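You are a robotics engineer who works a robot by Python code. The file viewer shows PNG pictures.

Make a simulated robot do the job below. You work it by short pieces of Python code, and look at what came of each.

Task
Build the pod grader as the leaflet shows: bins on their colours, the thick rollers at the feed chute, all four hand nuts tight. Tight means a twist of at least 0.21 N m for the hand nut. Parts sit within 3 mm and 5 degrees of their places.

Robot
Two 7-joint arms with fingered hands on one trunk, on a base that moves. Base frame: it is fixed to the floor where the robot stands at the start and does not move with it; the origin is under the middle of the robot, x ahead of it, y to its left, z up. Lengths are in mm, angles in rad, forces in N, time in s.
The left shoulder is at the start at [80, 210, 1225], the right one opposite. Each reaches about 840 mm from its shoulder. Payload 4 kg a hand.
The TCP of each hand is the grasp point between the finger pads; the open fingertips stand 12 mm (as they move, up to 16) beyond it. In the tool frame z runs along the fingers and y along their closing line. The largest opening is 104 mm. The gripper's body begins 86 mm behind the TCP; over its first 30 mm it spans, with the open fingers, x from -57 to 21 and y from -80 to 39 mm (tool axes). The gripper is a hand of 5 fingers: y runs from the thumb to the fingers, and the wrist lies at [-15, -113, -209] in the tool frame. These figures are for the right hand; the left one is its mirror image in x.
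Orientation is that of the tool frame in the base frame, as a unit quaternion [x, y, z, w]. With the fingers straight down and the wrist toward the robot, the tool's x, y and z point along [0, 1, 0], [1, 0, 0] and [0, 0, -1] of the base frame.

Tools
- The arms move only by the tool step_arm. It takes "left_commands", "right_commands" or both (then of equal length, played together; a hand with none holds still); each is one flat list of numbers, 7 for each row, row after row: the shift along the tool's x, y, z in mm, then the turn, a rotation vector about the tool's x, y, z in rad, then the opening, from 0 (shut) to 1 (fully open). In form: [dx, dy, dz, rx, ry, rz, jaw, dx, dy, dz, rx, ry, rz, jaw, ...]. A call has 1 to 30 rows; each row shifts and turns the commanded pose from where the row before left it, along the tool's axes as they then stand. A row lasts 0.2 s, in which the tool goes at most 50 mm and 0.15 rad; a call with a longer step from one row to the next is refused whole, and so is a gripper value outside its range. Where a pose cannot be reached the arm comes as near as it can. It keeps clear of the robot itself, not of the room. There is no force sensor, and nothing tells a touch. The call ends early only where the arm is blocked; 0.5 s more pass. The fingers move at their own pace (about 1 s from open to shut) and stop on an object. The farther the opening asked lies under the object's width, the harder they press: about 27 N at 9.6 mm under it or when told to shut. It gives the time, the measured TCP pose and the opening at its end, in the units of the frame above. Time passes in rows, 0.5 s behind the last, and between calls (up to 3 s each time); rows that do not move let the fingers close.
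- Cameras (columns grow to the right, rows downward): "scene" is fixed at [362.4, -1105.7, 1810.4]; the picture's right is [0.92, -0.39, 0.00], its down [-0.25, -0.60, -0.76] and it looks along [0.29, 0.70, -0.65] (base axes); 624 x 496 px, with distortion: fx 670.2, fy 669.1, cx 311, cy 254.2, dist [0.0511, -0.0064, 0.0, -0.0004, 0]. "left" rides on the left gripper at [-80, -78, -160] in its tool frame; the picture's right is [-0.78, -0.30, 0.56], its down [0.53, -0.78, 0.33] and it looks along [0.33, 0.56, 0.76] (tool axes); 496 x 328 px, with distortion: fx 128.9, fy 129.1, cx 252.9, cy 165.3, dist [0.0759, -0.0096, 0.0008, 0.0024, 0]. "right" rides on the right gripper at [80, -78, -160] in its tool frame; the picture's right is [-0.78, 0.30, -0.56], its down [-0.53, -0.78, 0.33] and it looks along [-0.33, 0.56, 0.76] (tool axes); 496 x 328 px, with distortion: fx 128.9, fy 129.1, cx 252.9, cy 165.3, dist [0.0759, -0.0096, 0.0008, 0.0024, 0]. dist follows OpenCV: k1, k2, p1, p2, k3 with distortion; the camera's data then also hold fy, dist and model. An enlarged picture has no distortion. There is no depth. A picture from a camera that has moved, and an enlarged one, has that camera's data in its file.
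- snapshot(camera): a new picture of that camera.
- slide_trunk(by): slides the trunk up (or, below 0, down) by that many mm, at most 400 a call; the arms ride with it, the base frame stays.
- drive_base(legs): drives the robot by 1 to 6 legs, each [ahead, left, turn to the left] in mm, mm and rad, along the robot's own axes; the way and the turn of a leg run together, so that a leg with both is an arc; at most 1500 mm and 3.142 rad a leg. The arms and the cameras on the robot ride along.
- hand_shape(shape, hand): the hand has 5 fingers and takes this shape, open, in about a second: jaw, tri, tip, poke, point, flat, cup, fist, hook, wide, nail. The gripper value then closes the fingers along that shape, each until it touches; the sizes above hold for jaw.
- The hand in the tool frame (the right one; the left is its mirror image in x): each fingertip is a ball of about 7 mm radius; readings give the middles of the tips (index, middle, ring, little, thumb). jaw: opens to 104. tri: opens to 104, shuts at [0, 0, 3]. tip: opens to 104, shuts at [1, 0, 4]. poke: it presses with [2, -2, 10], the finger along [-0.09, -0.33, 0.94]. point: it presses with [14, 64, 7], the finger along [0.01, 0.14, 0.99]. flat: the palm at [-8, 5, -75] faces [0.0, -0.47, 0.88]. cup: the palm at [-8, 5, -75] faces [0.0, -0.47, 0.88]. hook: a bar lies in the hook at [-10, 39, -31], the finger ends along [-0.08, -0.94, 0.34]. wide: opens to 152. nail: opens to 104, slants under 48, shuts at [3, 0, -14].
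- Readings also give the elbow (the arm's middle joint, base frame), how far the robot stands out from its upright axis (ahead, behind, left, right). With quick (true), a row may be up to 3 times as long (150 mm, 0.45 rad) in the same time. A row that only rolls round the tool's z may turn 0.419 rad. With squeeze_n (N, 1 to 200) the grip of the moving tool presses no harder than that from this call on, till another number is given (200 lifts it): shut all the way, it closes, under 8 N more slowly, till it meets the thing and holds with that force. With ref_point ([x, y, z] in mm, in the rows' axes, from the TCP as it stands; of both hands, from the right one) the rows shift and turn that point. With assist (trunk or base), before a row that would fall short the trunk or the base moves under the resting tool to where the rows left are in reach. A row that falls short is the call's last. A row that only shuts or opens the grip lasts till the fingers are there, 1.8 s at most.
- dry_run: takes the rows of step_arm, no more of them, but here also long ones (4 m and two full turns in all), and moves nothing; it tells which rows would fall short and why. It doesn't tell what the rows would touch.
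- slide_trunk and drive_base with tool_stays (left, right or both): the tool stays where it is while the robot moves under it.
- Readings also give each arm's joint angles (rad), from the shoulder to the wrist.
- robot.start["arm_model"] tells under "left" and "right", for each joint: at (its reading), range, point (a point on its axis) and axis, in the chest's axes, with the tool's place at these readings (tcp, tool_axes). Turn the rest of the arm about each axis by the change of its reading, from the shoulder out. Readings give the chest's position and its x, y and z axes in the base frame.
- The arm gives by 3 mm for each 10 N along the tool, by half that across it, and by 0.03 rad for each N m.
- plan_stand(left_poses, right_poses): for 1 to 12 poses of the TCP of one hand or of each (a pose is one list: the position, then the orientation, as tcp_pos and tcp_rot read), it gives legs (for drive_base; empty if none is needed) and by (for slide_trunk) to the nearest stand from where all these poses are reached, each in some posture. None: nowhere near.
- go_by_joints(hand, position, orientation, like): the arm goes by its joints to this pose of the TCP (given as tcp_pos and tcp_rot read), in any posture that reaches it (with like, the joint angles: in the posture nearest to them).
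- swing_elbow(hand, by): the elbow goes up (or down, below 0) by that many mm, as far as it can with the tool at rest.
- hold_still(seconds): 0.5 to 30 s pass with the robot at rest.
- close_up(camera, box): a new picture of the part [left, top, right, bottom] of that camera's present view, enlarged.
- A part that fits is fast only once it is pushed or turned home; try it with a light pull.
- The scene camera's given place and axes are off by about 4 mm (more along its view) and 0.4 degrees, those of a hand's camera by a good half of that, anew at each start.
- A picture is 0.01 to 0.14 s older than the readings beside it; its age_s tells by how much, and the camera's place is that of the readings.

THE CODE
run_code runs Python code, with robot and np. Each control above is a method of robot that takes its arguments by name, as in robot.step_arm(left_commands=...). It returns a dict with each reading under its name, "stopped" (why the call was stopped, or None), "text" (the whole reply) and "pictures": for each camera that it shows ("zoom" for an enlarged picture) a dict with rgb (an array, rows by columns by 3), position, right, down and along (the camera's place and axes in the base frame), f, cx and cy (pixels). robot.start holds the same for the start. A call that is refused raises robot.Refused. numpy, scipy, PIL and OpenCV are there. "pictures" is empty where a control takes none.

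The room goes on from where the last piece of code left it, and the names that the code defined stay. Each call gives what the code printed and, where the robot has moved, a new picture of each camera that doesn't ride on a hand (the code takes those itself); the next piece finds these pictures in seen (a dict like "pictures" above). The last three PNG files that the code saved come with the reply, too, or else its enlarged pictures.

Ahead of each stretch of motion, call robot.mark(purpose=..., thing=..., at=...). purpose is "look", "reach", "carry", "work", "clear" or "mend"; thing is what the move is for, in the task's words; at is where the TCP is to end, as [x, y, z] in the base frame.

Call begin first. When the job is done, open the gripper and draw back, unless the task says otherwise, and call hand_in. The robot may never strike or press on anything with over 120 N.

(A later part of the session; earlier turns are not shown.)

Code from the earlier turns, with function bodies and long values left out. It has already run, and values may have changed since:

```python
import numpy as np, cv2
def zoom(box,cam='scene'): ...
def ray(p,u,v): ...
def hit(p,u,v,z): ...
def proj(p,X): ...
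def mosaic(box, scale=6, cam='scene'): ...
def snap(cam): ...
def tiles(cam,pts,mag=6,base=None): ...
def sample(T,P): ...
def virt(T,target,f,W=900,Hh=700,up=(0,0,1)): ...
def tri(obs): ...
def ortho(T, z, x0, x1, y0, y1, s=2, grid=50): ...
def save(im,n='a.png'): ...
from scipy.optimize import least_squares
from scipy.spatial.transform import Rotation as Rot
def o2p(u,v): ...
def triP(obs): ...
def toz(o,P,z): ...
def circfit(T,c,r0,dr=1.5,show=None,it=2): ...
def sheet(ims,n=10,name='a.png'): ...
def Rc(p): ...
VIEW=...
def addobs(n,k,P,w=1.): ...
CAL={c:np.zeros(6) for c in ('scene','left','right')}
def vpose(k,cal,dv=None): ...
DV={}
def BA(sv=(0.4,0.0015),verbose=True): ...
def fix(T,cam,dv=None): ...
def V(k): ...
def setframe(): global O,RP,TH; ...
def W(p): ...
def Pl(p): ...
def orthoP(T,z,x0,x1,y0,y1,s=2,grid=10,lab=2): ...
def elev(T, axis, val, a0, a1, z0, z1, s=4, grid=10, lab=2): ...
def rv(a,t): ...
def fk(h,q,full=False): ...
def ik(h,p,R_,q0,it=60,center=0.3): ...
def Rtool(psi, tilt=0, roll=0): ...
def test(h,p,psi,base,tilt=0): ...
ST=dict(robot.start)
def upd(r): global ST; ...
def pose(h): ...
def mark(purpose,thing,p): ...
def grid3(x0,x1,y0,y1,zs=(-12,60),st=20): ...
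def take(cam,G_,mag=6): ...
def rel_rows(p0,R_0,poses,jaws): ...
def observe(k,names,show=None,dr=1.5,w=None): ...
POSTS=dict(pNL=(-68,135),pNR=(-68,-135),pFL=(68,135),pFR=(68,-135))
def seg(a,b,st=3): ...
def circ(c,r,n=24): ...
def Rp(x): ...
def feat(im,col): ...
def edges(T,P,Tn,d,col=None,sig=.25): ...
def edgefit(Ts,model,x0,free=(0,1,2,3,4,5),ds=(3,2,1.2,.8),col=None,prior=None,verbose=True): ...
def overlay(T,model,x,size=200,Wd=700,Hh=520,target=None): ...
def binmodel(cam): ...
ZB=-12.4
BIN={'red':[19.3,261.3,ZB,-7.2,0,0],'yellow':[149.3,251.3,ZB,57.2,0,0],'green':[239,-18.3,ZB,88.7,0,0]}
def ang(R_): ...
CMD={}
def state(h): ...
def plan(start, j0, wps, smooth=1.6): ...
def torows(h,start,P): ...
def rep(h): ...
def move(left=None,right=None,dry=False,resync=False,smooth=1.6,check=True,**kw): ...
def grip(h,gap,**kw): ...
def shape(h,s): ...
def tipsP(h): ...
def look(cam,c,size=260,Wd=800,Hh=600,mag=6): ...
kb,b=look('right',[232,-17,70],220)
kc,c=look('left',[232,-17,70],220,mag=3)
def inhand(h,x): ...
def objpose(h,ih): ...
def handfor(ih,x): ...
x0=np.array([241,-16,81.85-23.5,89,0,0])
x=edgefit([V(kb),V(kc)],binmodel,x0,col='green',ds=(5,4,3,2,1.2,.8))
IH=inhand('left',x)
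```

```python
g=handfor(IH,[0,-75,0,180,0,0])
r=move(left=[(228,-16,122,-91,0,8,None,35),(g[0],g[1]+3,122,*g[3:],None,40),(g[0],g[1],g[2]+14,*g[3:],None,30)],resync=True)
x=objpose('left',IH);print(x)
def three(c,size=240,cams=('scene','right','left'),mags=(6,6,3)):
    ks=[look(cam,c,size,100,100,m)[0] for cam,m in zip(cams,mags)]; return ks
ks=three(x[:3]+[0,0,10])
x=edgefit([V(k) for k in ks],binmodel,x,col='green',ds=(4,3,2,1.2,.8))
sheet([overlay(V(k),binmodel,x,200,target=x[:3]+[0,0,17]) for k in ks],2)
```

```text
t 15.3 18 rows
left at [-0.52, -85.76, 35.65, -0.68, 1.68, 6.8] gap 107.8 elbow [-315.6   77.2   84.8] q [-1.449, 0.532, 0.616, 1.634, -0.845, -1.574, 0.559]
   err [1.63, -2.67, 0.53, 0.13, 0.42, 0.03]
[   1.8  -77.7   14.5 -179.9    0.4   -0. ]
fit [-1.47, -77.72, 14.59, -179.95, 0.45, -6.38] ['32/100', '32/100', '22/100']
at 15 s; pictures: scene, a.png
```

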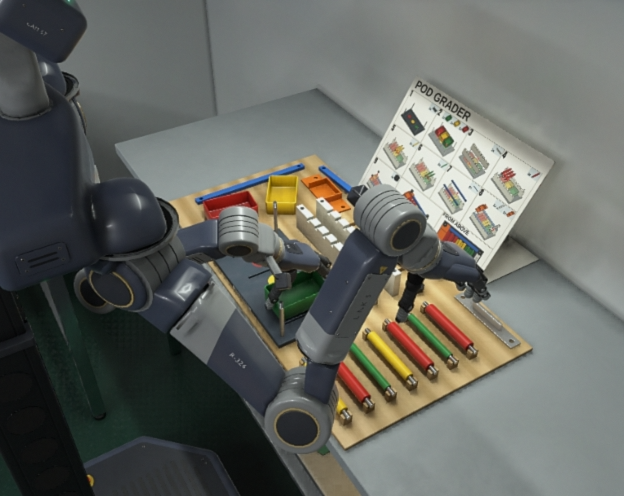

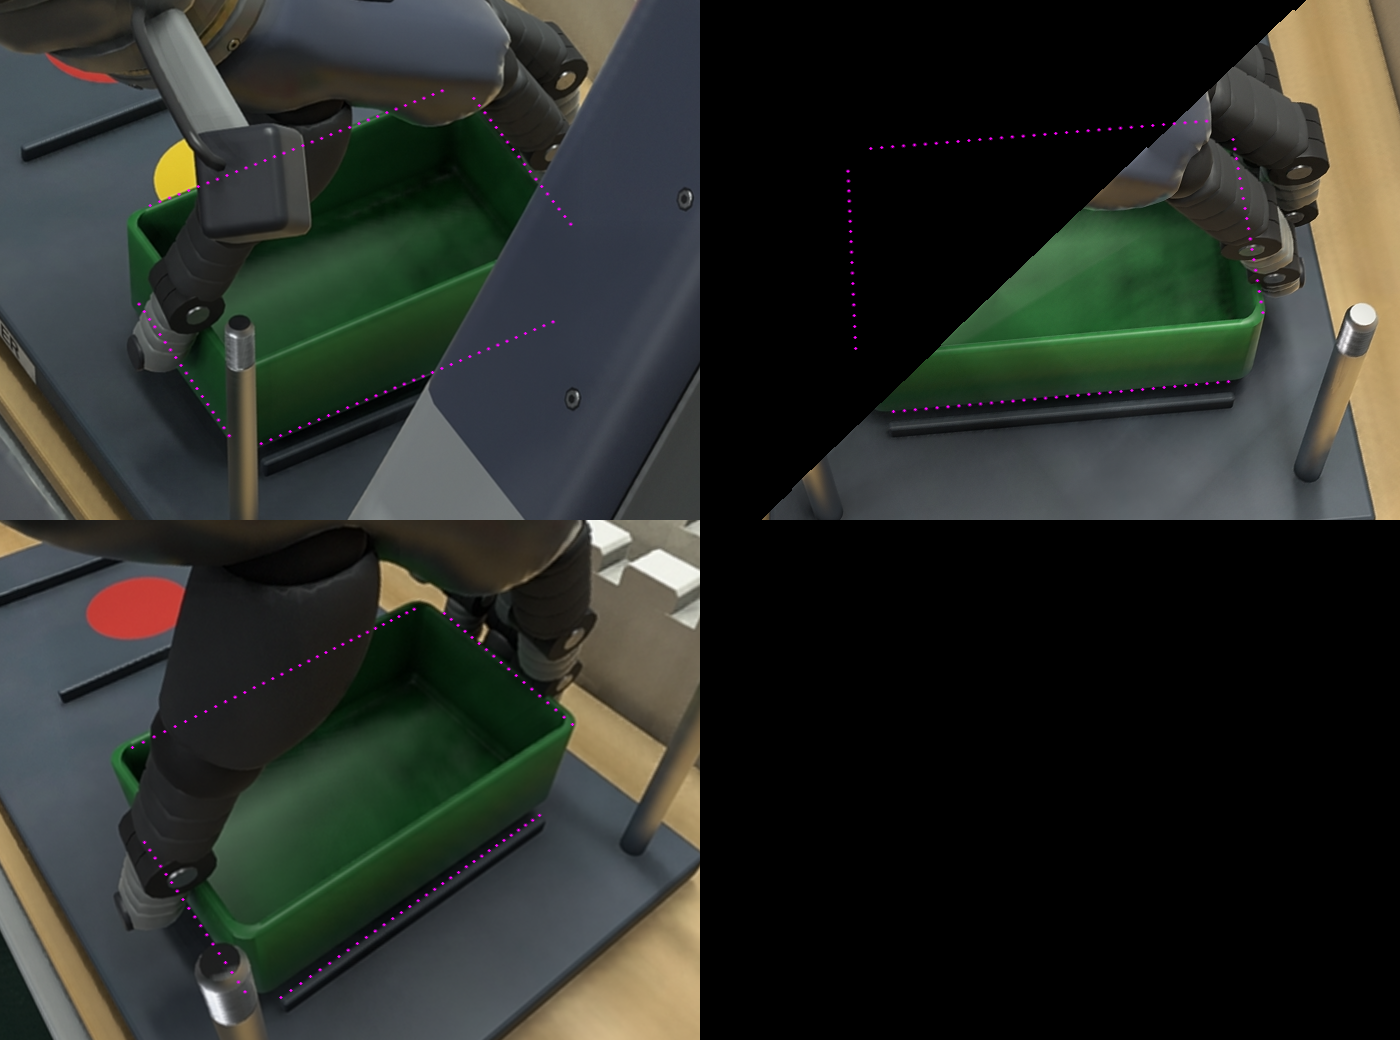

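```python
IH=inhand('left',x); g=handfor(IH,[0,-75,-0.6,180,0,0]); print(g)
r=move(left=[(g[0],g[1],g[2]+8,*g[3:],None,8,.07),(*g,None,5)],resync=True)
x=objpose('left',IH);print(x)
ks=three(x[:3]+[0,0,10])
x=edgefit([V(k) for k in ks],binmodel,x,col='green',ds=(3,2,1.2,.8))
sheet([overlay(V(k),binmodel,x,200,target=x[:3]+[0,0,17]) for k in ks],2)
```

```text
[  1.1 -80.7  21.2  -0.6   1.3   0.4]
t 16.8 5 rows
left at [0.17, -81.82, 24.05, -0.52, 0.91, 0.18] gap 108.7 elbow [-318.9   93.5   76.6] q [-1.45, 0.463, 0.661, 1.7, -0.712, -1.513, 0.59]
   err [-0.94, -1.16, 2.84, 0.07, -0.4, -0.23]
[  -1.1  -76.2    2.2 -179.9   -0.4    0.2]
fit [0.53, -72.94, 1.49, -180.81, 0.77, -4.66] ['43/100', '23/100', '29/100']
at 17 s; pictures: scene, a.png
```

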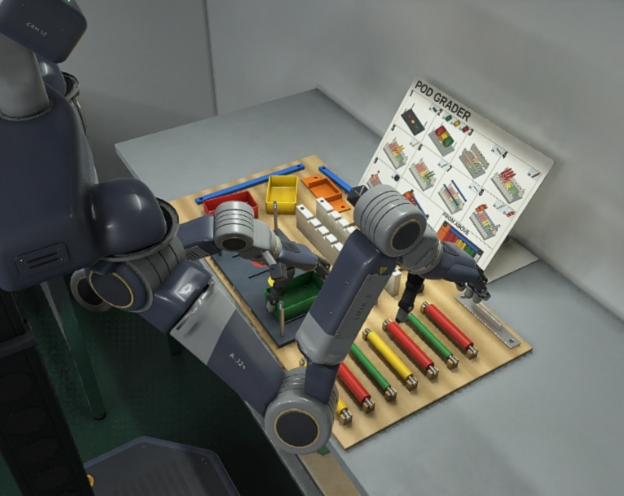

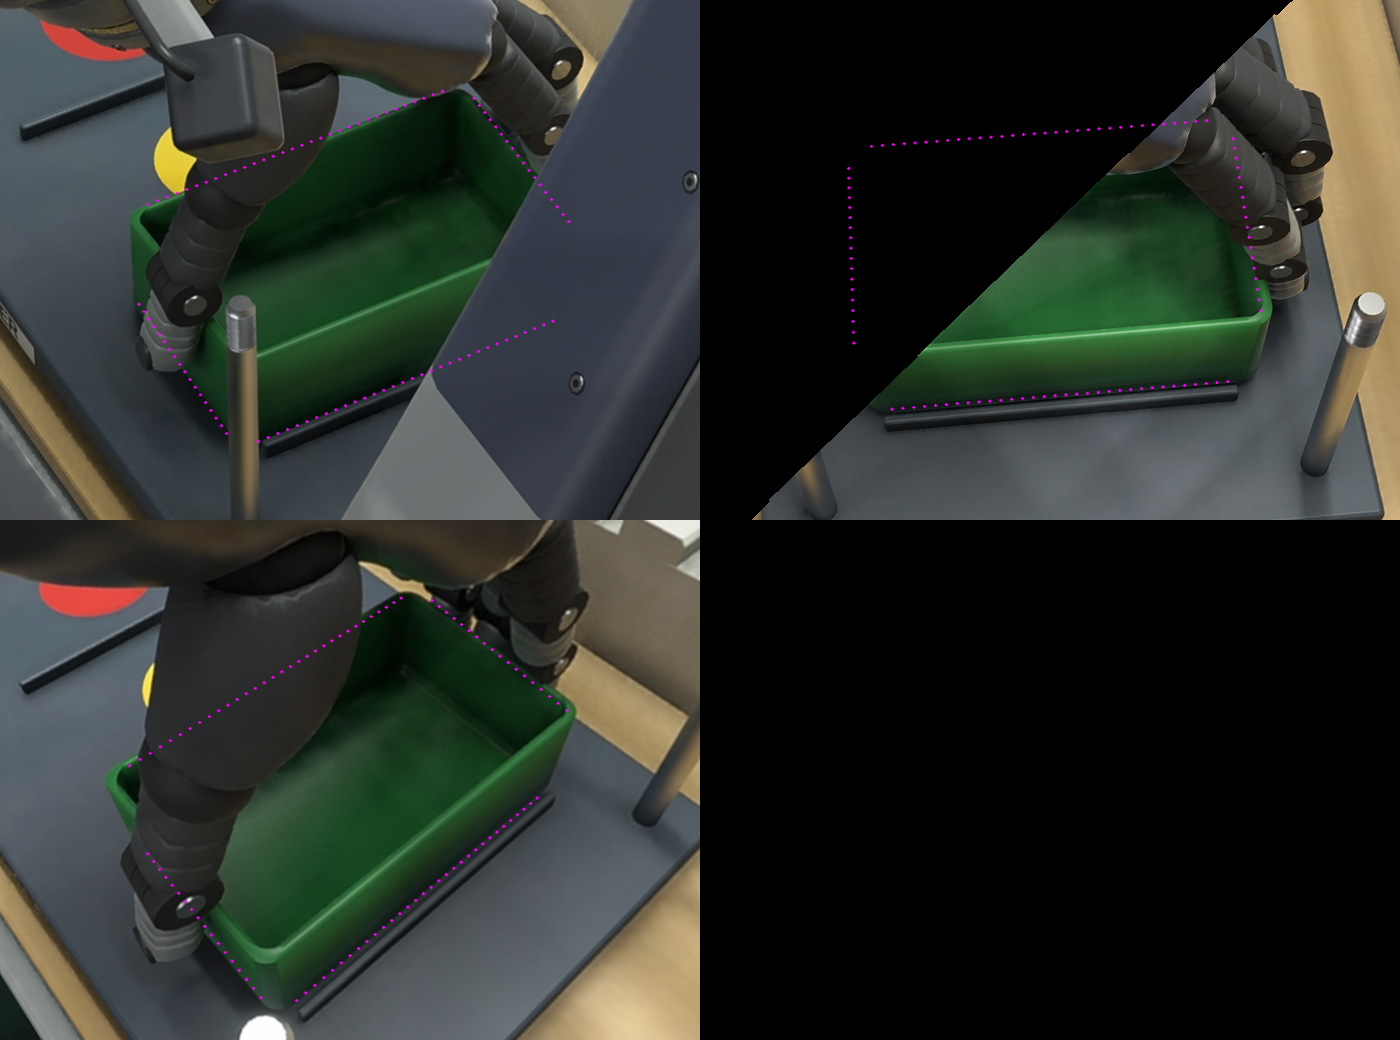

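```python
def binmodel(cam,r=6.):
    a,b,h=55,34,34; out=[]
    # rounded outline; top where facing away, bottom where facing the camera, verticals at the changes
    pts=[]
    for k,(sx,sy) in enumerate([(1,1),(-1,1),(-1,-1),(1,-1)]):
        c=np.array([sx*(a-r),sy*(b-r)])
        for t in np.radians(np.linspace(0,90,19)+90*k): pts.append(np.r_[c+r*np.array([np.cos(t),np.sin(t)]),np.cos(t),np.sin(t)])
    pts=np.array(pts); fc=((cam[:2]-pts[:,:2])*pts[:,2:]).sum(1)>0
    for i in range(len(pts)):
        j=(i+1)%len(pts); p,q=pts[i],pts[j]
        z,ins=(0.7,.5) if fc[i] else (h-.4,.3)
        if fc[i]!=fc[j]: out.append(seg([*p[:2],4],[*p[:2],h-3],1.5))
        elif np.linalg.norm(p[:2]-q[:2])>5: out.append(seg([*(p[:2]-ins*p[2:]),z],[*(q[:2]-ins*q[2:]),z],2.5))
        elif i%4==0: out.append(np.r_[p[:2]-ins*p[2:],z,-p[3],p[2],0][None])
    return np.vstack(out)
for c in BIN: edgefit([V(k) for k in('S0','L0','L1')],binmodel,BIN[c],col=c,ds=(1.5,1,.8))
for x0 in ([0,-75,0,180,0,0],x): x=edgefit([V(k) for k in ks],binmodel,x0,col='green',ds=(3,2,1.2,.8))
sheet([overlay(V(k),binmodel,x,160,900,650,target=x[:3]+[0,0,17]) for k in ks]+[orthoP(V(ks[0]),33.6,-70,70,-130,-20,4.6)],2)
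```

```text
fit [19.92, 260.71, -12.8, -7.61, 0.11, 0.42] ['112/176', '117/176', '136/176']
fit [147.82, 251.67, -12.22, 56.88, 0.28, -0.32] ['76/175', '119/175', '102/175']
fit [239.49, -17.15, -11.92, 89.15, -0.14, 1.42] ['65/176', '60/176', '77/175']
fit [0.38, -73.45, 0.92, 180.39, 0.83, -1.42] ['77/176', '41/175', '59/175']
fit [0.4, -72.64, 1.19, -180.21, 0.18, -4.73] ['68/176', '25/175', '70/175']
at 17 s; pictures: a.png
```

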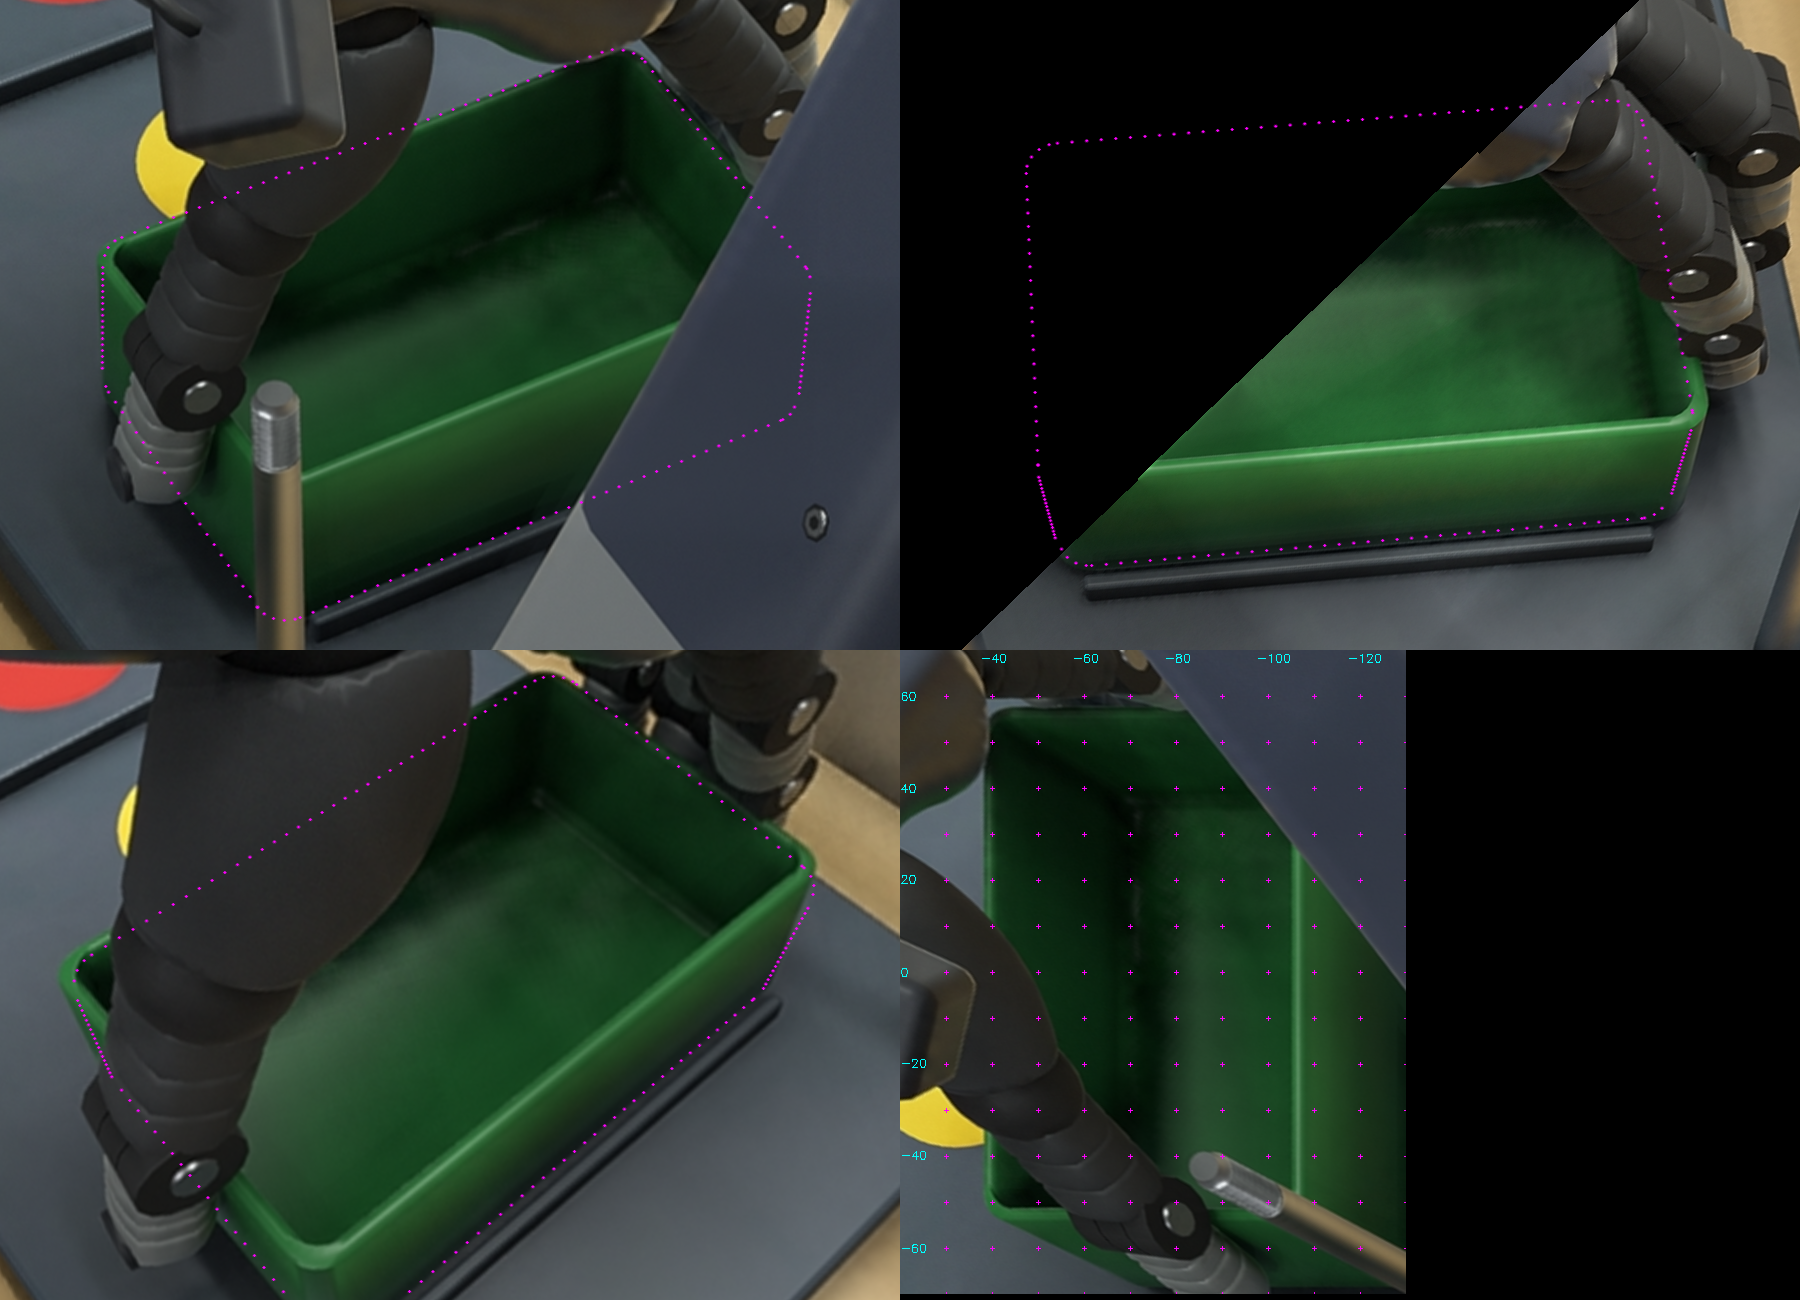

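```python
def rect(x0,x1,y0,y1,z,st=4,ins=3): return np.vstack([seg([x0,y0+ins,z],[x0,y1-ins,z],st),seg([x1,y0+ins,z],[x1,y1-ins,z],st),seg([x0+ins,y0,z],[x1-ins,y0,z],st),seg([x0+ins,y1,z],[x1-ins,y1,z],st)])
def postsil(cam,x,y,z0,z1,r=4.,st=1.5):
    d=np.array([x,y])-cam[:2]; d/=np.linalg.norm(d); n=np.array([-d[1],d[0]])
    return np.vstack([seg([*(np.array([x,y])+s*r*n),z0],[*(np.array([x,y])+s*r*n),z1],st) for s in(1,-1)])
def boxsil(cam,lo,hi,st=4,ins=2,inner=True):
    # visible edges of a box
    lo=np.array(lo,float);hi=np.array(hi,float);out=[]
    for ax in range(3):
        a,b=[i for i in range(3) if i!=ax]
        for sa in(0,1):
            for sb in(0,1):
                p=lo.copy();p[a]=(lo,hi)[sa][a];p[b]=(lo,hi)[sb][b];q=p.copy();p[ax]=lo[ax]+ins;q[ax]=hi[ax]-ins
                va=cam[a]>hi[a] if sa else cam[a]<lo[a]; vb=cam[b]>hi[b] if sb else cam[b]<lo[b]
                if q[ax]-p[ax]>1 and ((va!=vb) or (va and vb and inner)): out.append(seg(p,q,st))
    return np.vstack(out)
STATIC=dict(z0={k:3 for k in POSTS},circ=[75,0],walls=[135.1,187.1],extra=[])
def wallmodel(cam):
    # origin: bottom centre, long axis y
    M=boxsil(cam,[-8,-147,0],[8,147,58],3)
    notch=(M[:,2]>57.9)&(np.abs(M[:,4])>.5)&(np.abs(M[:,1])<106)&(np.abs((M[:,1]+16)%32-16)<8.5)
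    return np.vstack([M[~notch],circ([0,135,58],4.8),circ([0,-135,58],4.8)])
def static(cam):
    out=[postsil(cam,*POSTS[k],z,85) for k,z in STATIC['z0'].items()]
    M=boxsil(cam,[-84,-151,ZB],[84,151,-.4],4,4); out.append(M)
    out+=[circ([0,y,0],22,36) for y in STATIC['circ']]
    for x in STATIC['walls']:
        M=wallmodel(cam-[x,0,ZB]); M[:,:3]+=[x,0,ZB-.1]; out.append(M[M[:,2]>0])
    out+=[f(cam) for f in STATIC['extra']]
    return np.vstack(out)
def camfit(k,model=static,ds=(4,3,2,1.2,.8),sig=(2,.005),verbose=True):
    v=VIEW[k]; dv=DV.get(k,np.zeros(6)).copy(); sc=np.array([1,1,1,1e-3,1e-3,1e-3])
    for d in ds:
        DV[k]=dv; T=V(k); o,R_=vpose(k,CAL,dv)
        M=model(Pl(o)); P=W(M[:,:3]); Tn=M[:,3:]@RP.T
        Q,n,w=edges(T,P,Tn,d); m=w>0; P,Q,n,w=P[m],Q[m],n[m],w[m]
        Qc=(Q-o)@R_; nc=n@R_
        def f(y):
            o2,R2=vpose(k,CAL,y*sc); return np.r_[(((P-o2)@R2-Qc)*nc).sum(1)*w,y*sc/np.repeat(sig,3)*.4]
        s=least_squares(f,dv/sc,loss='cauchy',f_scale=max(.15,d/7)); dv=s.x*sc
    DV[k]=dv; e=s.fun[:-6]/w
    o0,R0_=vpose(k,CAL,None); o,R_=vpose(k,CAL,dv)
    if verbose:
        out=''
        if v['cam']!='scene':
            tc=W(pose(v['cam'])[0]); out='tcp shift '+str(RP.T@(o+R_@R0_.T@(tc-o0)-tc))
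        print(k,'cam shift',RP.T@(o-o0),'rot mrad',RP.T@R0_@dv[3:]*1e3,'inl %d/%d'%(((np.abs(e)<.3)&(w>.3)).sum(),len(e)),out)
for k in ('L1','R2','L0','R0'):
    d0=DV[k].copy(); camfit(k,ds=(1.5,1,.8)); print('   was',RP.T@VIEW[k]['R']@d0[:3],RP.T@VIEW[k]['R']@d0[3:]*1e3); DV[k]=d0
for k in ks: camfit(k)
DV.pop(ks[0])
x=edgefit([V(k) for k in ks],binmodel,[0,-75,0,180,0,0],col='green',ds=(3,2,1.2,.8))
sheet([overlay(V(k),lambda c:np.vstack([static(c),(lambda M:np.c_[M[:,:3]@Rp(x).T+x[:3],M[:,3:]])(binmodel((c-x[:3])@Rp(x)))]),np.zeros(6),260,900,650,target=x[:3]+[0,0,17]) for k in ks],2)
```

```text
L1 cam shift [-1.5  0.3 -0.5] rot mrad [-0.3 -3.1  1.1] inl 709/873 tcp shift [ 0.   0.1 -0.6]
   was [-0.1  0.2  0. ] [-0.1  0.4  0.9]
R2 cam shift [-0.  -0.2 -0.7] rot mrad [3.1 0.6 1. ] inl 445/543 tcp shift [-0.1  0.3 -1. ]
   was [-0.5  0.2  0. ] [ 0.7  0.4 -0.8]
L0 cam shift [ 1.  -0.5 -0.6] rot mrad [-1.2 -0.4 -0.7] inl 973/1222 tcp shift [ 1.  -1.2 -0.1]
   was [ 0.2 -0.2  0.1] [-0.6 -1.1 -0.6]
R0 cam shift [ 0.1  0.3 -0.7] rot mrad [-2.6 -1.6  0.5] inl 986/1190 tcp shift [0.4 0.  0.6]
   was [ 0.4 -0.2 -0.1] [-1.8 -0.2  0.9]
S13 cam shift [3.  5.  0.1] rot mrad [-1.8  2.4 -1. ] inl 279/409 
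R14 cam shift [ 1.1 -1.5 -0.2] rot mrad [3.4 1.9 2.3] inl 408/513 tcp shift [ 1.  -0.8 -0.6]
L15 cam shift [ 1.1 -1.2 -0.9] rot mrad [ 0.9  0.  -0.4] inl 477/688 tcp shift [ 1.1 -1.1 -0.8]
fit [-0.01, -74.62, 2.44, 179.56, 1.23, -1.76] ['62/176', '60/176', '96/176']
at 17 s; pictures: a.png
```

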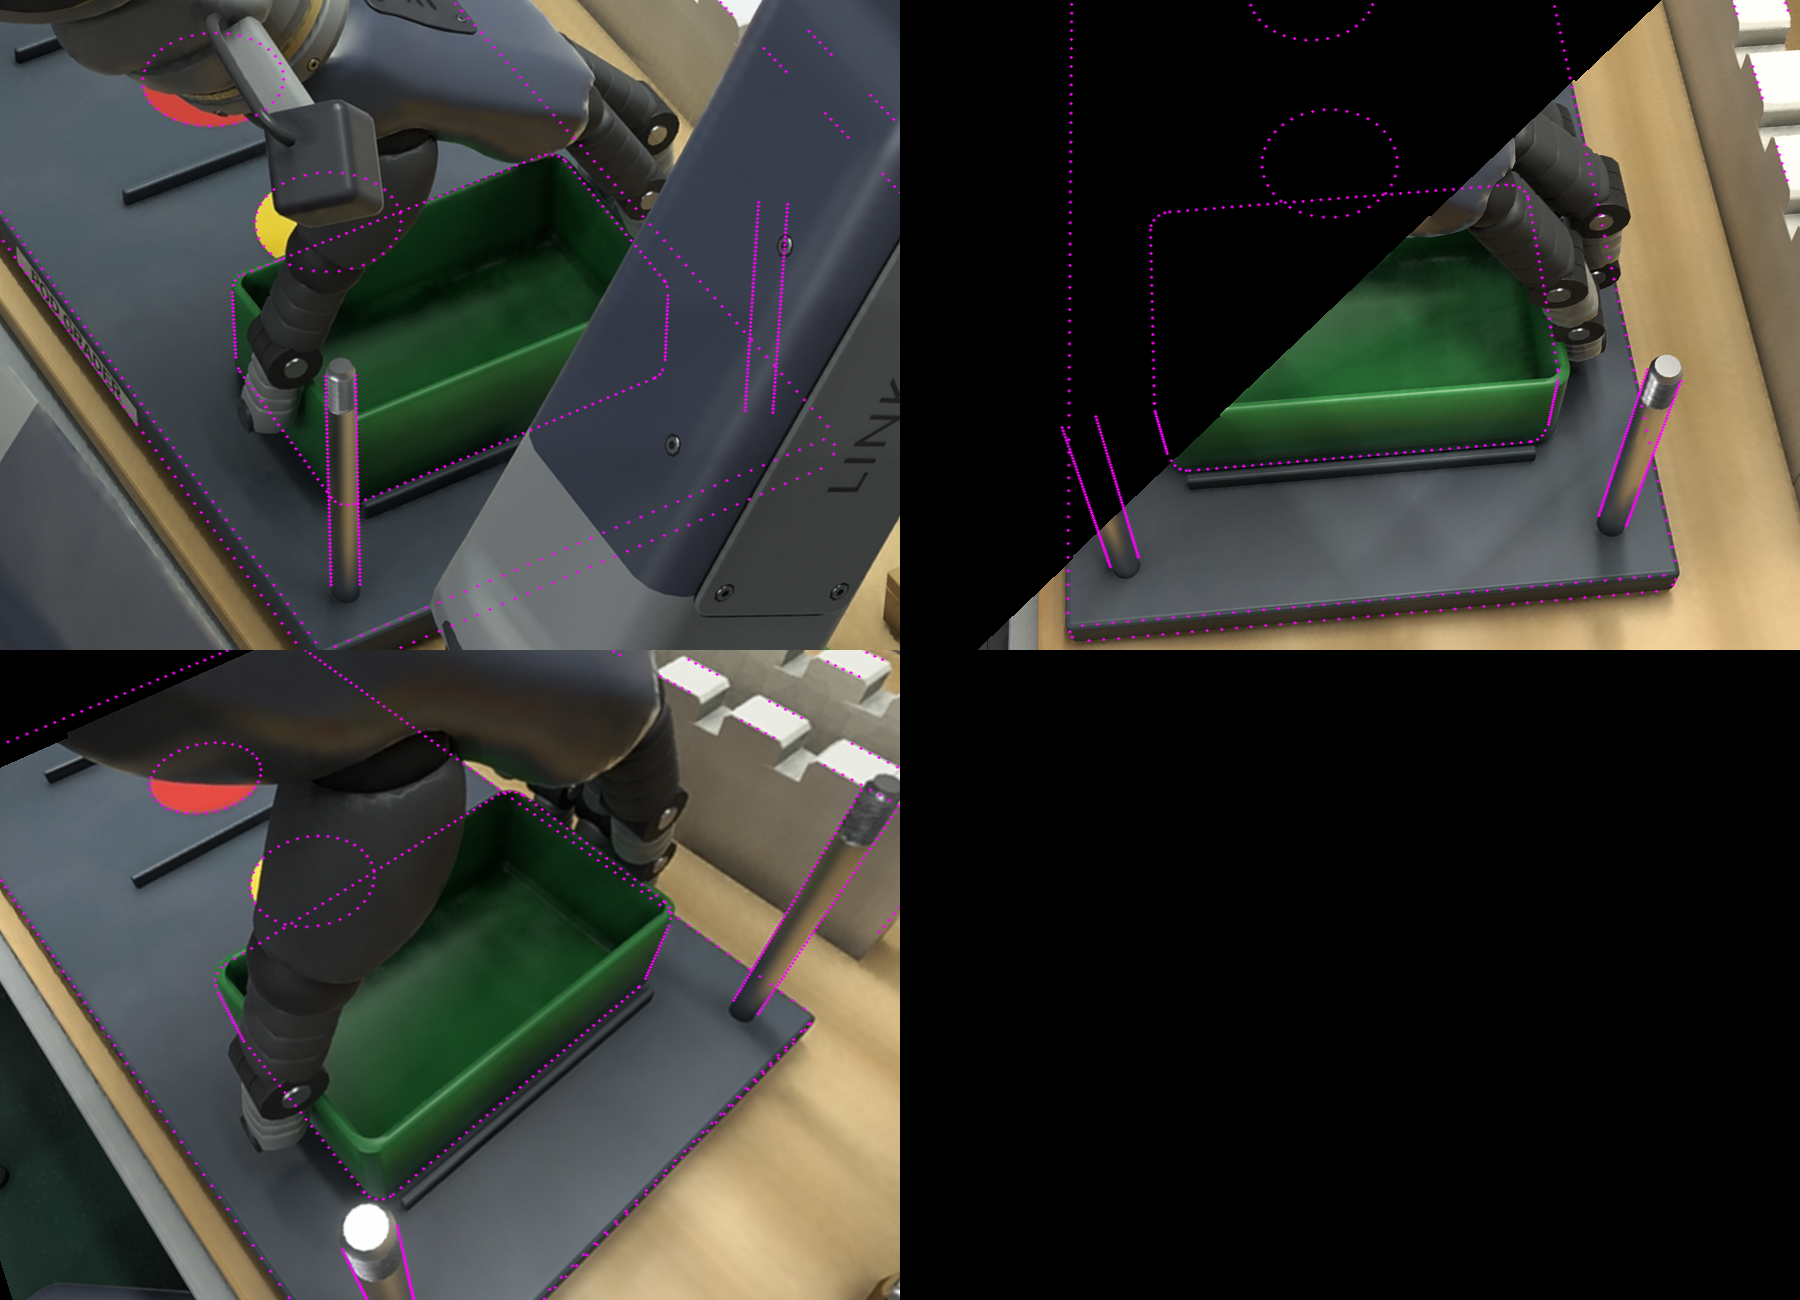

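```python
def feat(im,col):
    im=im.astype(float); s=im.sum(-1)+20
    r,g,b=im[...,0]/s,im[...,1]/s,im[...,2]/s
    lum=np.sqrt(im*255)*.5+im*.5
    if col=='red': return np.concatenate([(r-g)[...,None]*400,lum*.3],-1)
    if col=='green': return np.concatenate([g[...,None]*900,lum*.4],-1)
    if col=='yellow': return np.concatenate([b[...,None]*800,lum*.3],-1)
    if col=='blue': return np.concatenate([(b-r)[...,None]*400,lum*.3],-1)
    return lum
for x0 in([0,-75,0,180,0,0],[2,-74,0,180,0,0],[1.5,-75,2,180,0,0]):
    x=edgefit([V(k) for k in ks],binmodel,x0,col='green',ds=(2.5,2,1.2,.8))
sheet([overlay(V(k),binmodel,x,150,900,650,target=x[:3]+[0,0,17]) for k in ks],2)
```

```text
fit [-1.03, -76.52, 3.1, 180.36, -0.25, -0.03] ['89/176', '61/175', '33/175']
fit [-0.03, -74.71, 2.65, 179.84, 0.6, -2.88] ['59/176', '69/175', '79/176']
fit [-0.0, -74.72, 2.6, 179.82, 0.73, -2.71] ['66/176', '65/175', '75/176']
at 17 s; pictures: a.png
```

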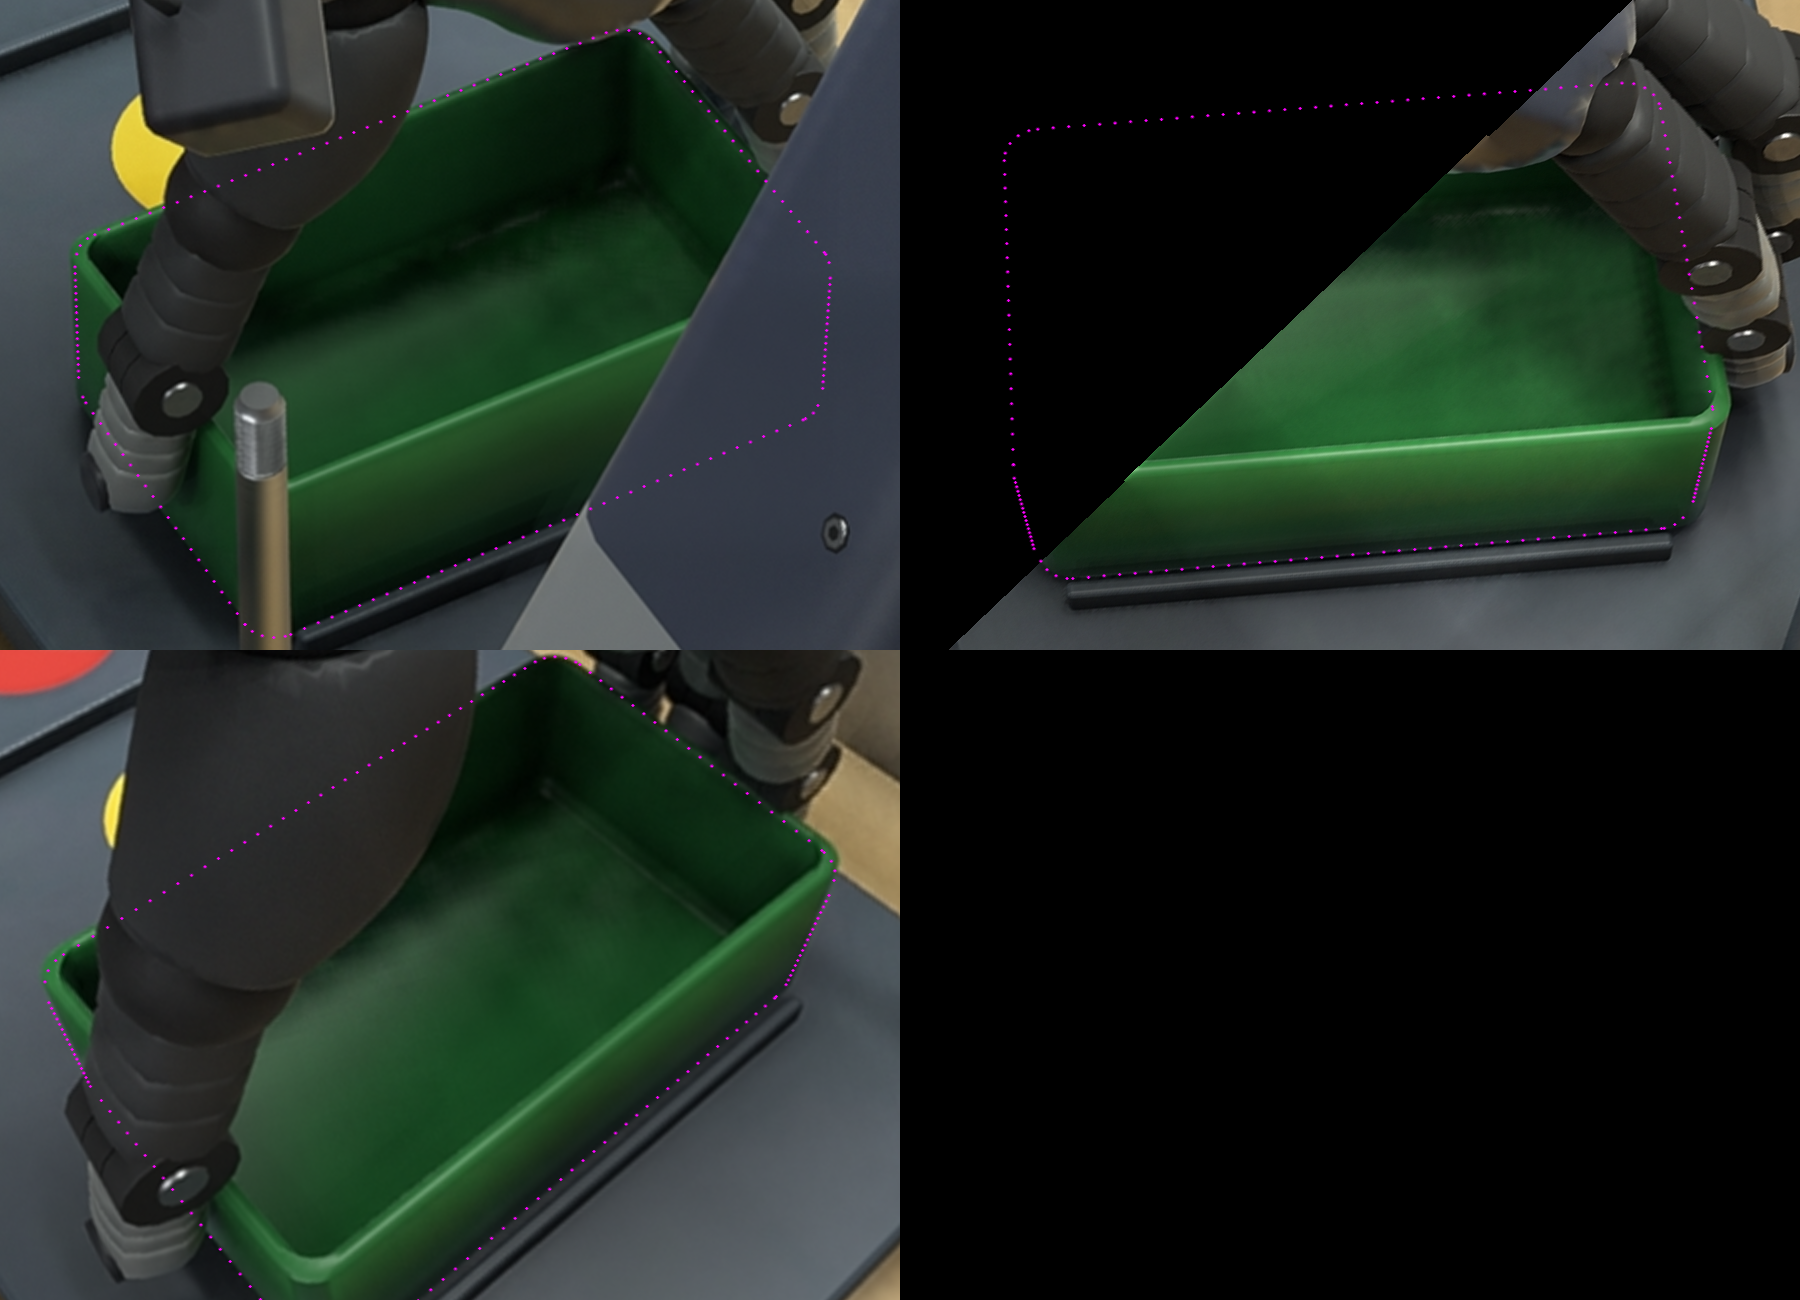

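```python
import inspect
BD=[55,34,34,6.]
def binmodel(cam):
    a,b,h,r=BD; out=[]; pts=[]
    for k,(sx,sy) in enumerate([(1,1),(-1,1),(-1,-1),(1,-1)]):
        c=np.array([sx*(a-r),sy*(b-r)])
        for t in np.radians(np.linspace(0,90,19)+90*k): pts.append(np.r_[c+r*np.array([np.cos(t),np.sin(t)]),np.cos(t),np.sin(t)])
    pts=np.array(pts); fc=((cam[:2]-pts[:,:2])*pts[:,2:]).sum(1)>0
    for i in range(len(pts)):
        j=(i+1)%len(pts); p,q=pts[i],pts[j]
        z,ins=(0.7,.7) if fc[i] else (h-.4,.4)
        if fc[i]!=fc[j]: out.append(seg([*p[:2],4],[*p[:2],h-3],1.5))
        elif np.linalg.norm(p[:2]-q[:2])>5: out.append(seg([*(p[:2]-ins*p[2:]),z],[*(q[:2]-ins*q[2:]),z],2.5))
        elif i%4==0: out.append(np.r_[p[:2]-ins*p[2:],z,-p[3],p[2],0][None])
    return np.vstack(out)
def straight(T,x,z,hx,hy,s=7):
    Y,X=np.meshgrid(np.arange(hy,-hy,-1/s),np.arange(hx,-hx,-1/s))
    im=sample(T,W(np.stack([X,Y,np.full_like(X,z)],-1)@Rp(np.array(x,float)).T+x[:3])).copy()
    for a in range(-int(hx//5)*5,int(hx),5):
        for b in range(-int(hy//5)*5,int(hy),5): cv2.circle(im,(int((hy-b)*s),int((hx-a)*s)),1 if (a%10 or b%10) else 2,(255,0,255),-1)
    return im
sheet([straight(V('L1'),BIN['red'],34,62,42),straight(V('L1'),BIN['green'],34,62,42),straight(V('L0'),BIN['yellow'],34,62,42)]+[straight(V(k),np.array([0,-75,-.4,0,0,0]),34,62,42) for k in ks],3)
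```

```text
at 17 s; pictures: a.png
```

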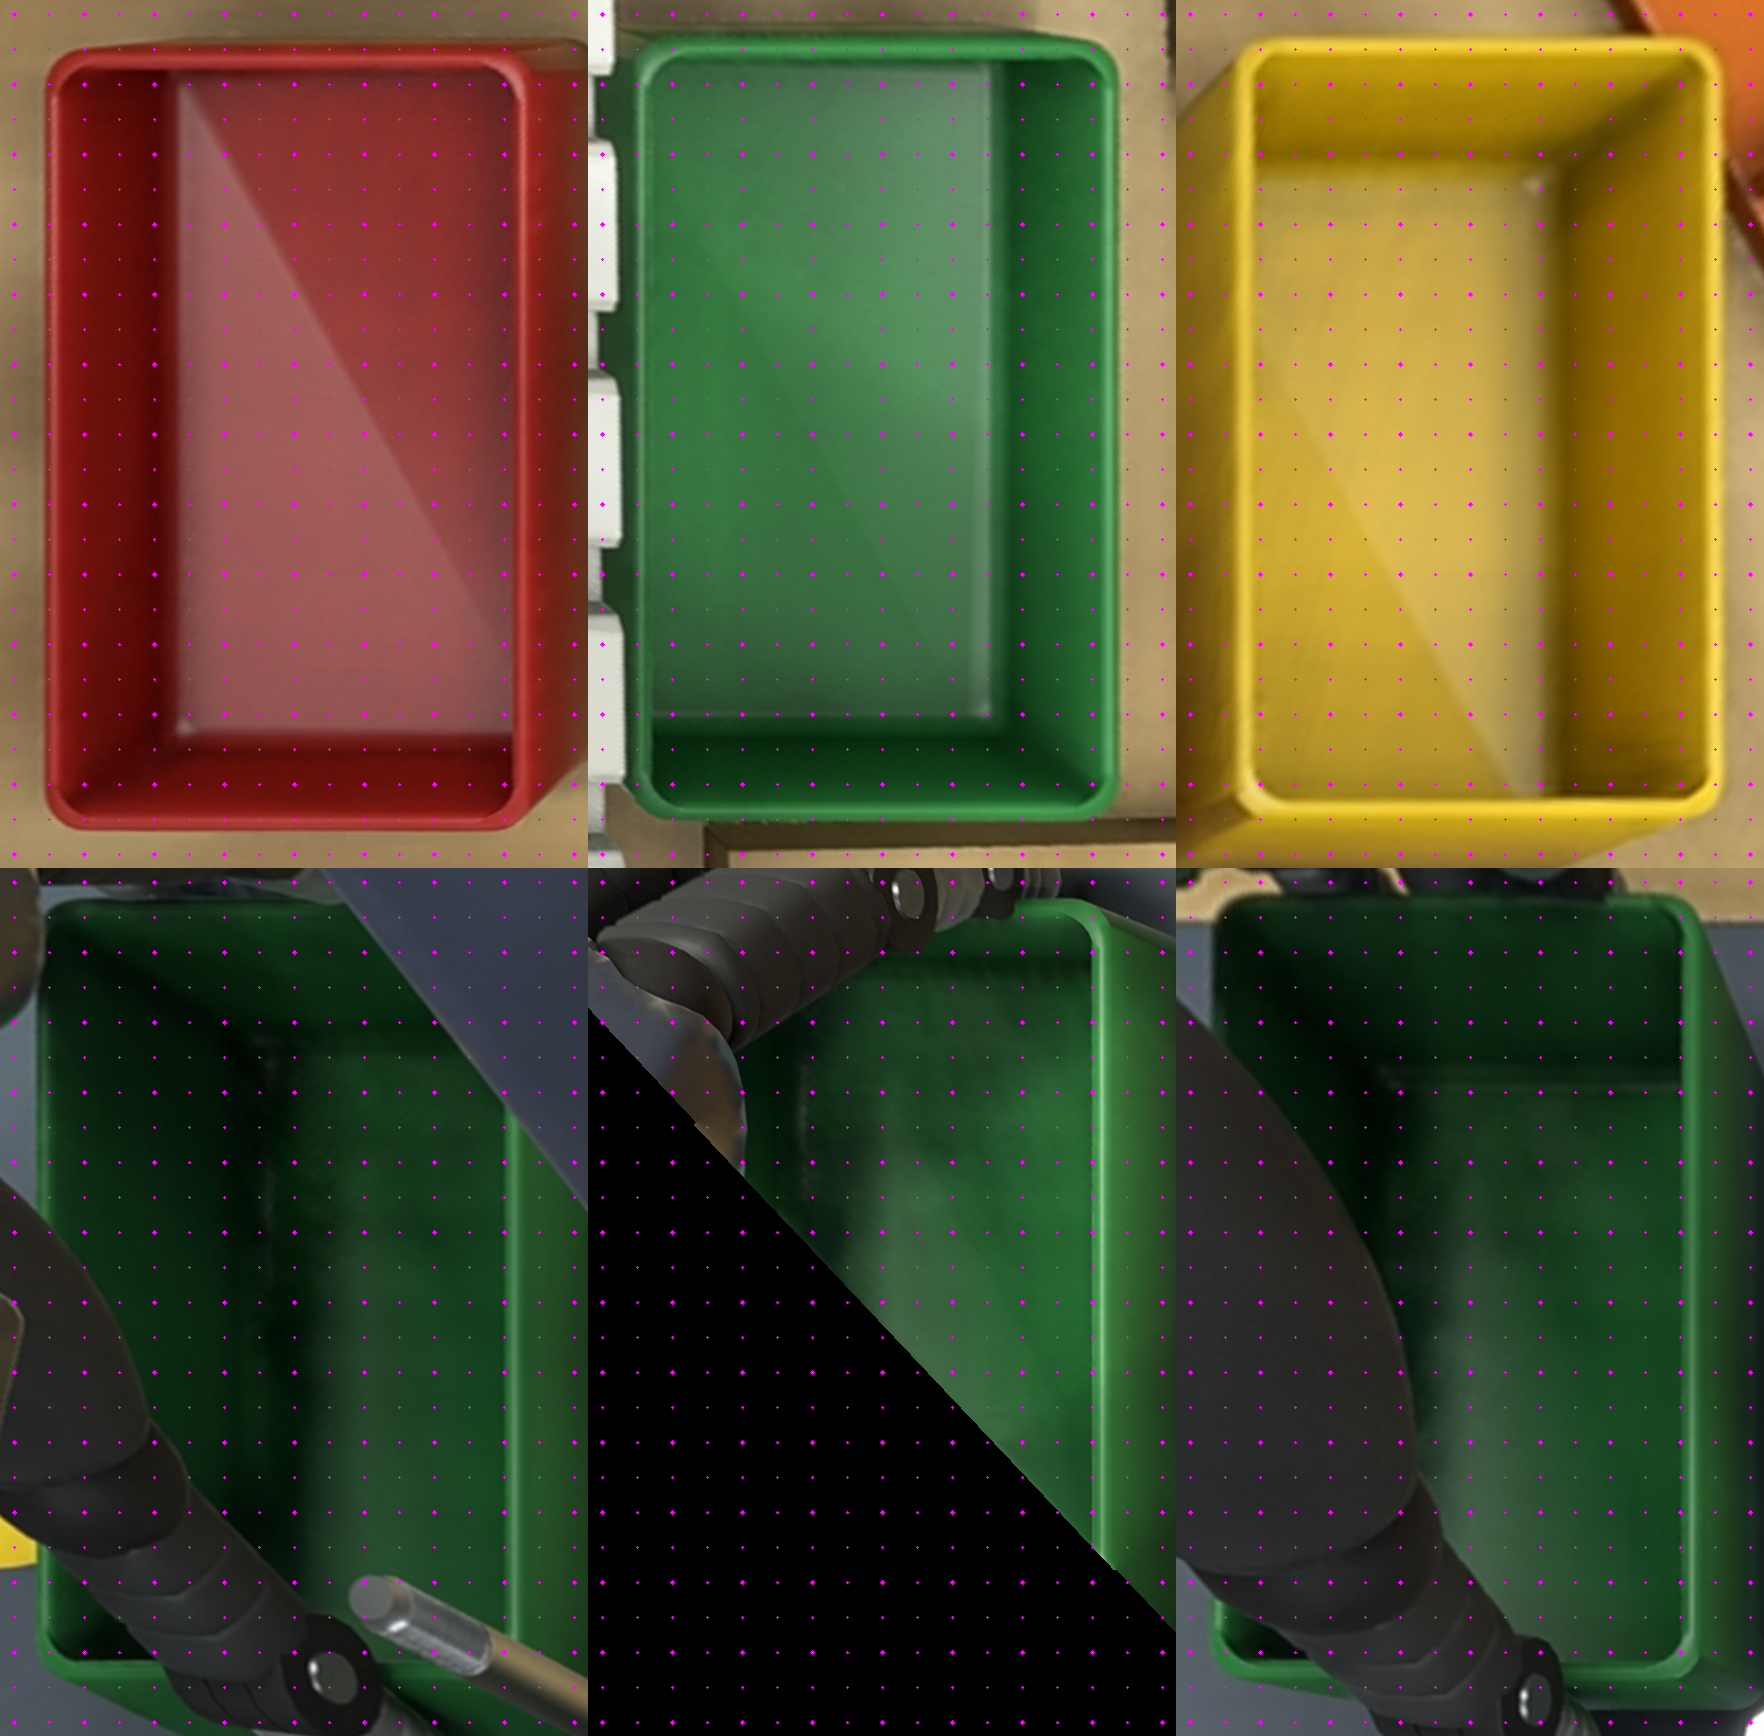

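```python
BD[:]=[56,35,34,6.]
for c in BIN: BIN[c]=edgefit([V(k) for k in('S0','L0','L1')],binmodel,BIN[c],(0,1,3),col=c,ds=(1.5,1,.8))
x=edgefit([V(k) for k in ks],binmodel,[1.6,-73.1,-.4,180,0,0],col='green',ds=(1.5,1,.8))
c=CMD['left'].copy(); c[:3]+=[-1.6,-1.7,2.0]
r=move(left=[(*c,None,2)],smooth=.5)
ks=three([0,-75,20],200)
for k in ks[1:]: camfit(k)
x=edgefit([V(k) for k in ks],binmodel,[0,-75,-.4,180,0,0],col='green',ds=(2.5,1.5,1,.8))
sheet([straight(V(k),np.array([0,-75,-.4,0,0,0]),34,62,42,5) for k in ks],3)
```

```text
fit [19.2, 261.44, -12.4, -7.58, 0.0, 0.0] ['103/180', '110/180', '141/180']
fit [149.1, 252.04, -12.4, 56.67, 0.0, 0.0] ['83/179', '70/179', '56/179']
fit [239.2, -17.22, -12.4, 88.93, 0.0, 0.0] ['85/180', '70/180', '91/180']
fit [1.25, -73.82, 1.14, 179.98, 0.03, -0.68] ['83/180', '68/179', '73/179']
t 17.9 3 rows
left at [-0.11, -80.97, 24.35, -0.52, 0.83, 0.27] gap 108.6 elbow [-318.9   93.5   76.6] q [-1.452, 0.466, 0.66, 1.698, -0.717, -1.518, 0.593]
   err [0.38, 1.39, 1.14, 0.07, -0.47, -0.14]
R17 cam shift [ 0.9 -1.5 -0.2] rot mrad [3.5 1.8 2.6] inl 392/496 tcp shift [ 0.8 -0.8 -0.6]
L18 cam shift [ 0.1 -0.7 -1.2] rot mrad [ 2.2  0.9 -0.4] inl 410/585 tcp shift [ 0.  -0.3 -1.1]
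fit [1.13, -73.2, -0.79, 179.18, 1.47, -2.77] ['48/180', '66/179', '69/180']
at 18 s; pictures: scene, a.png
```

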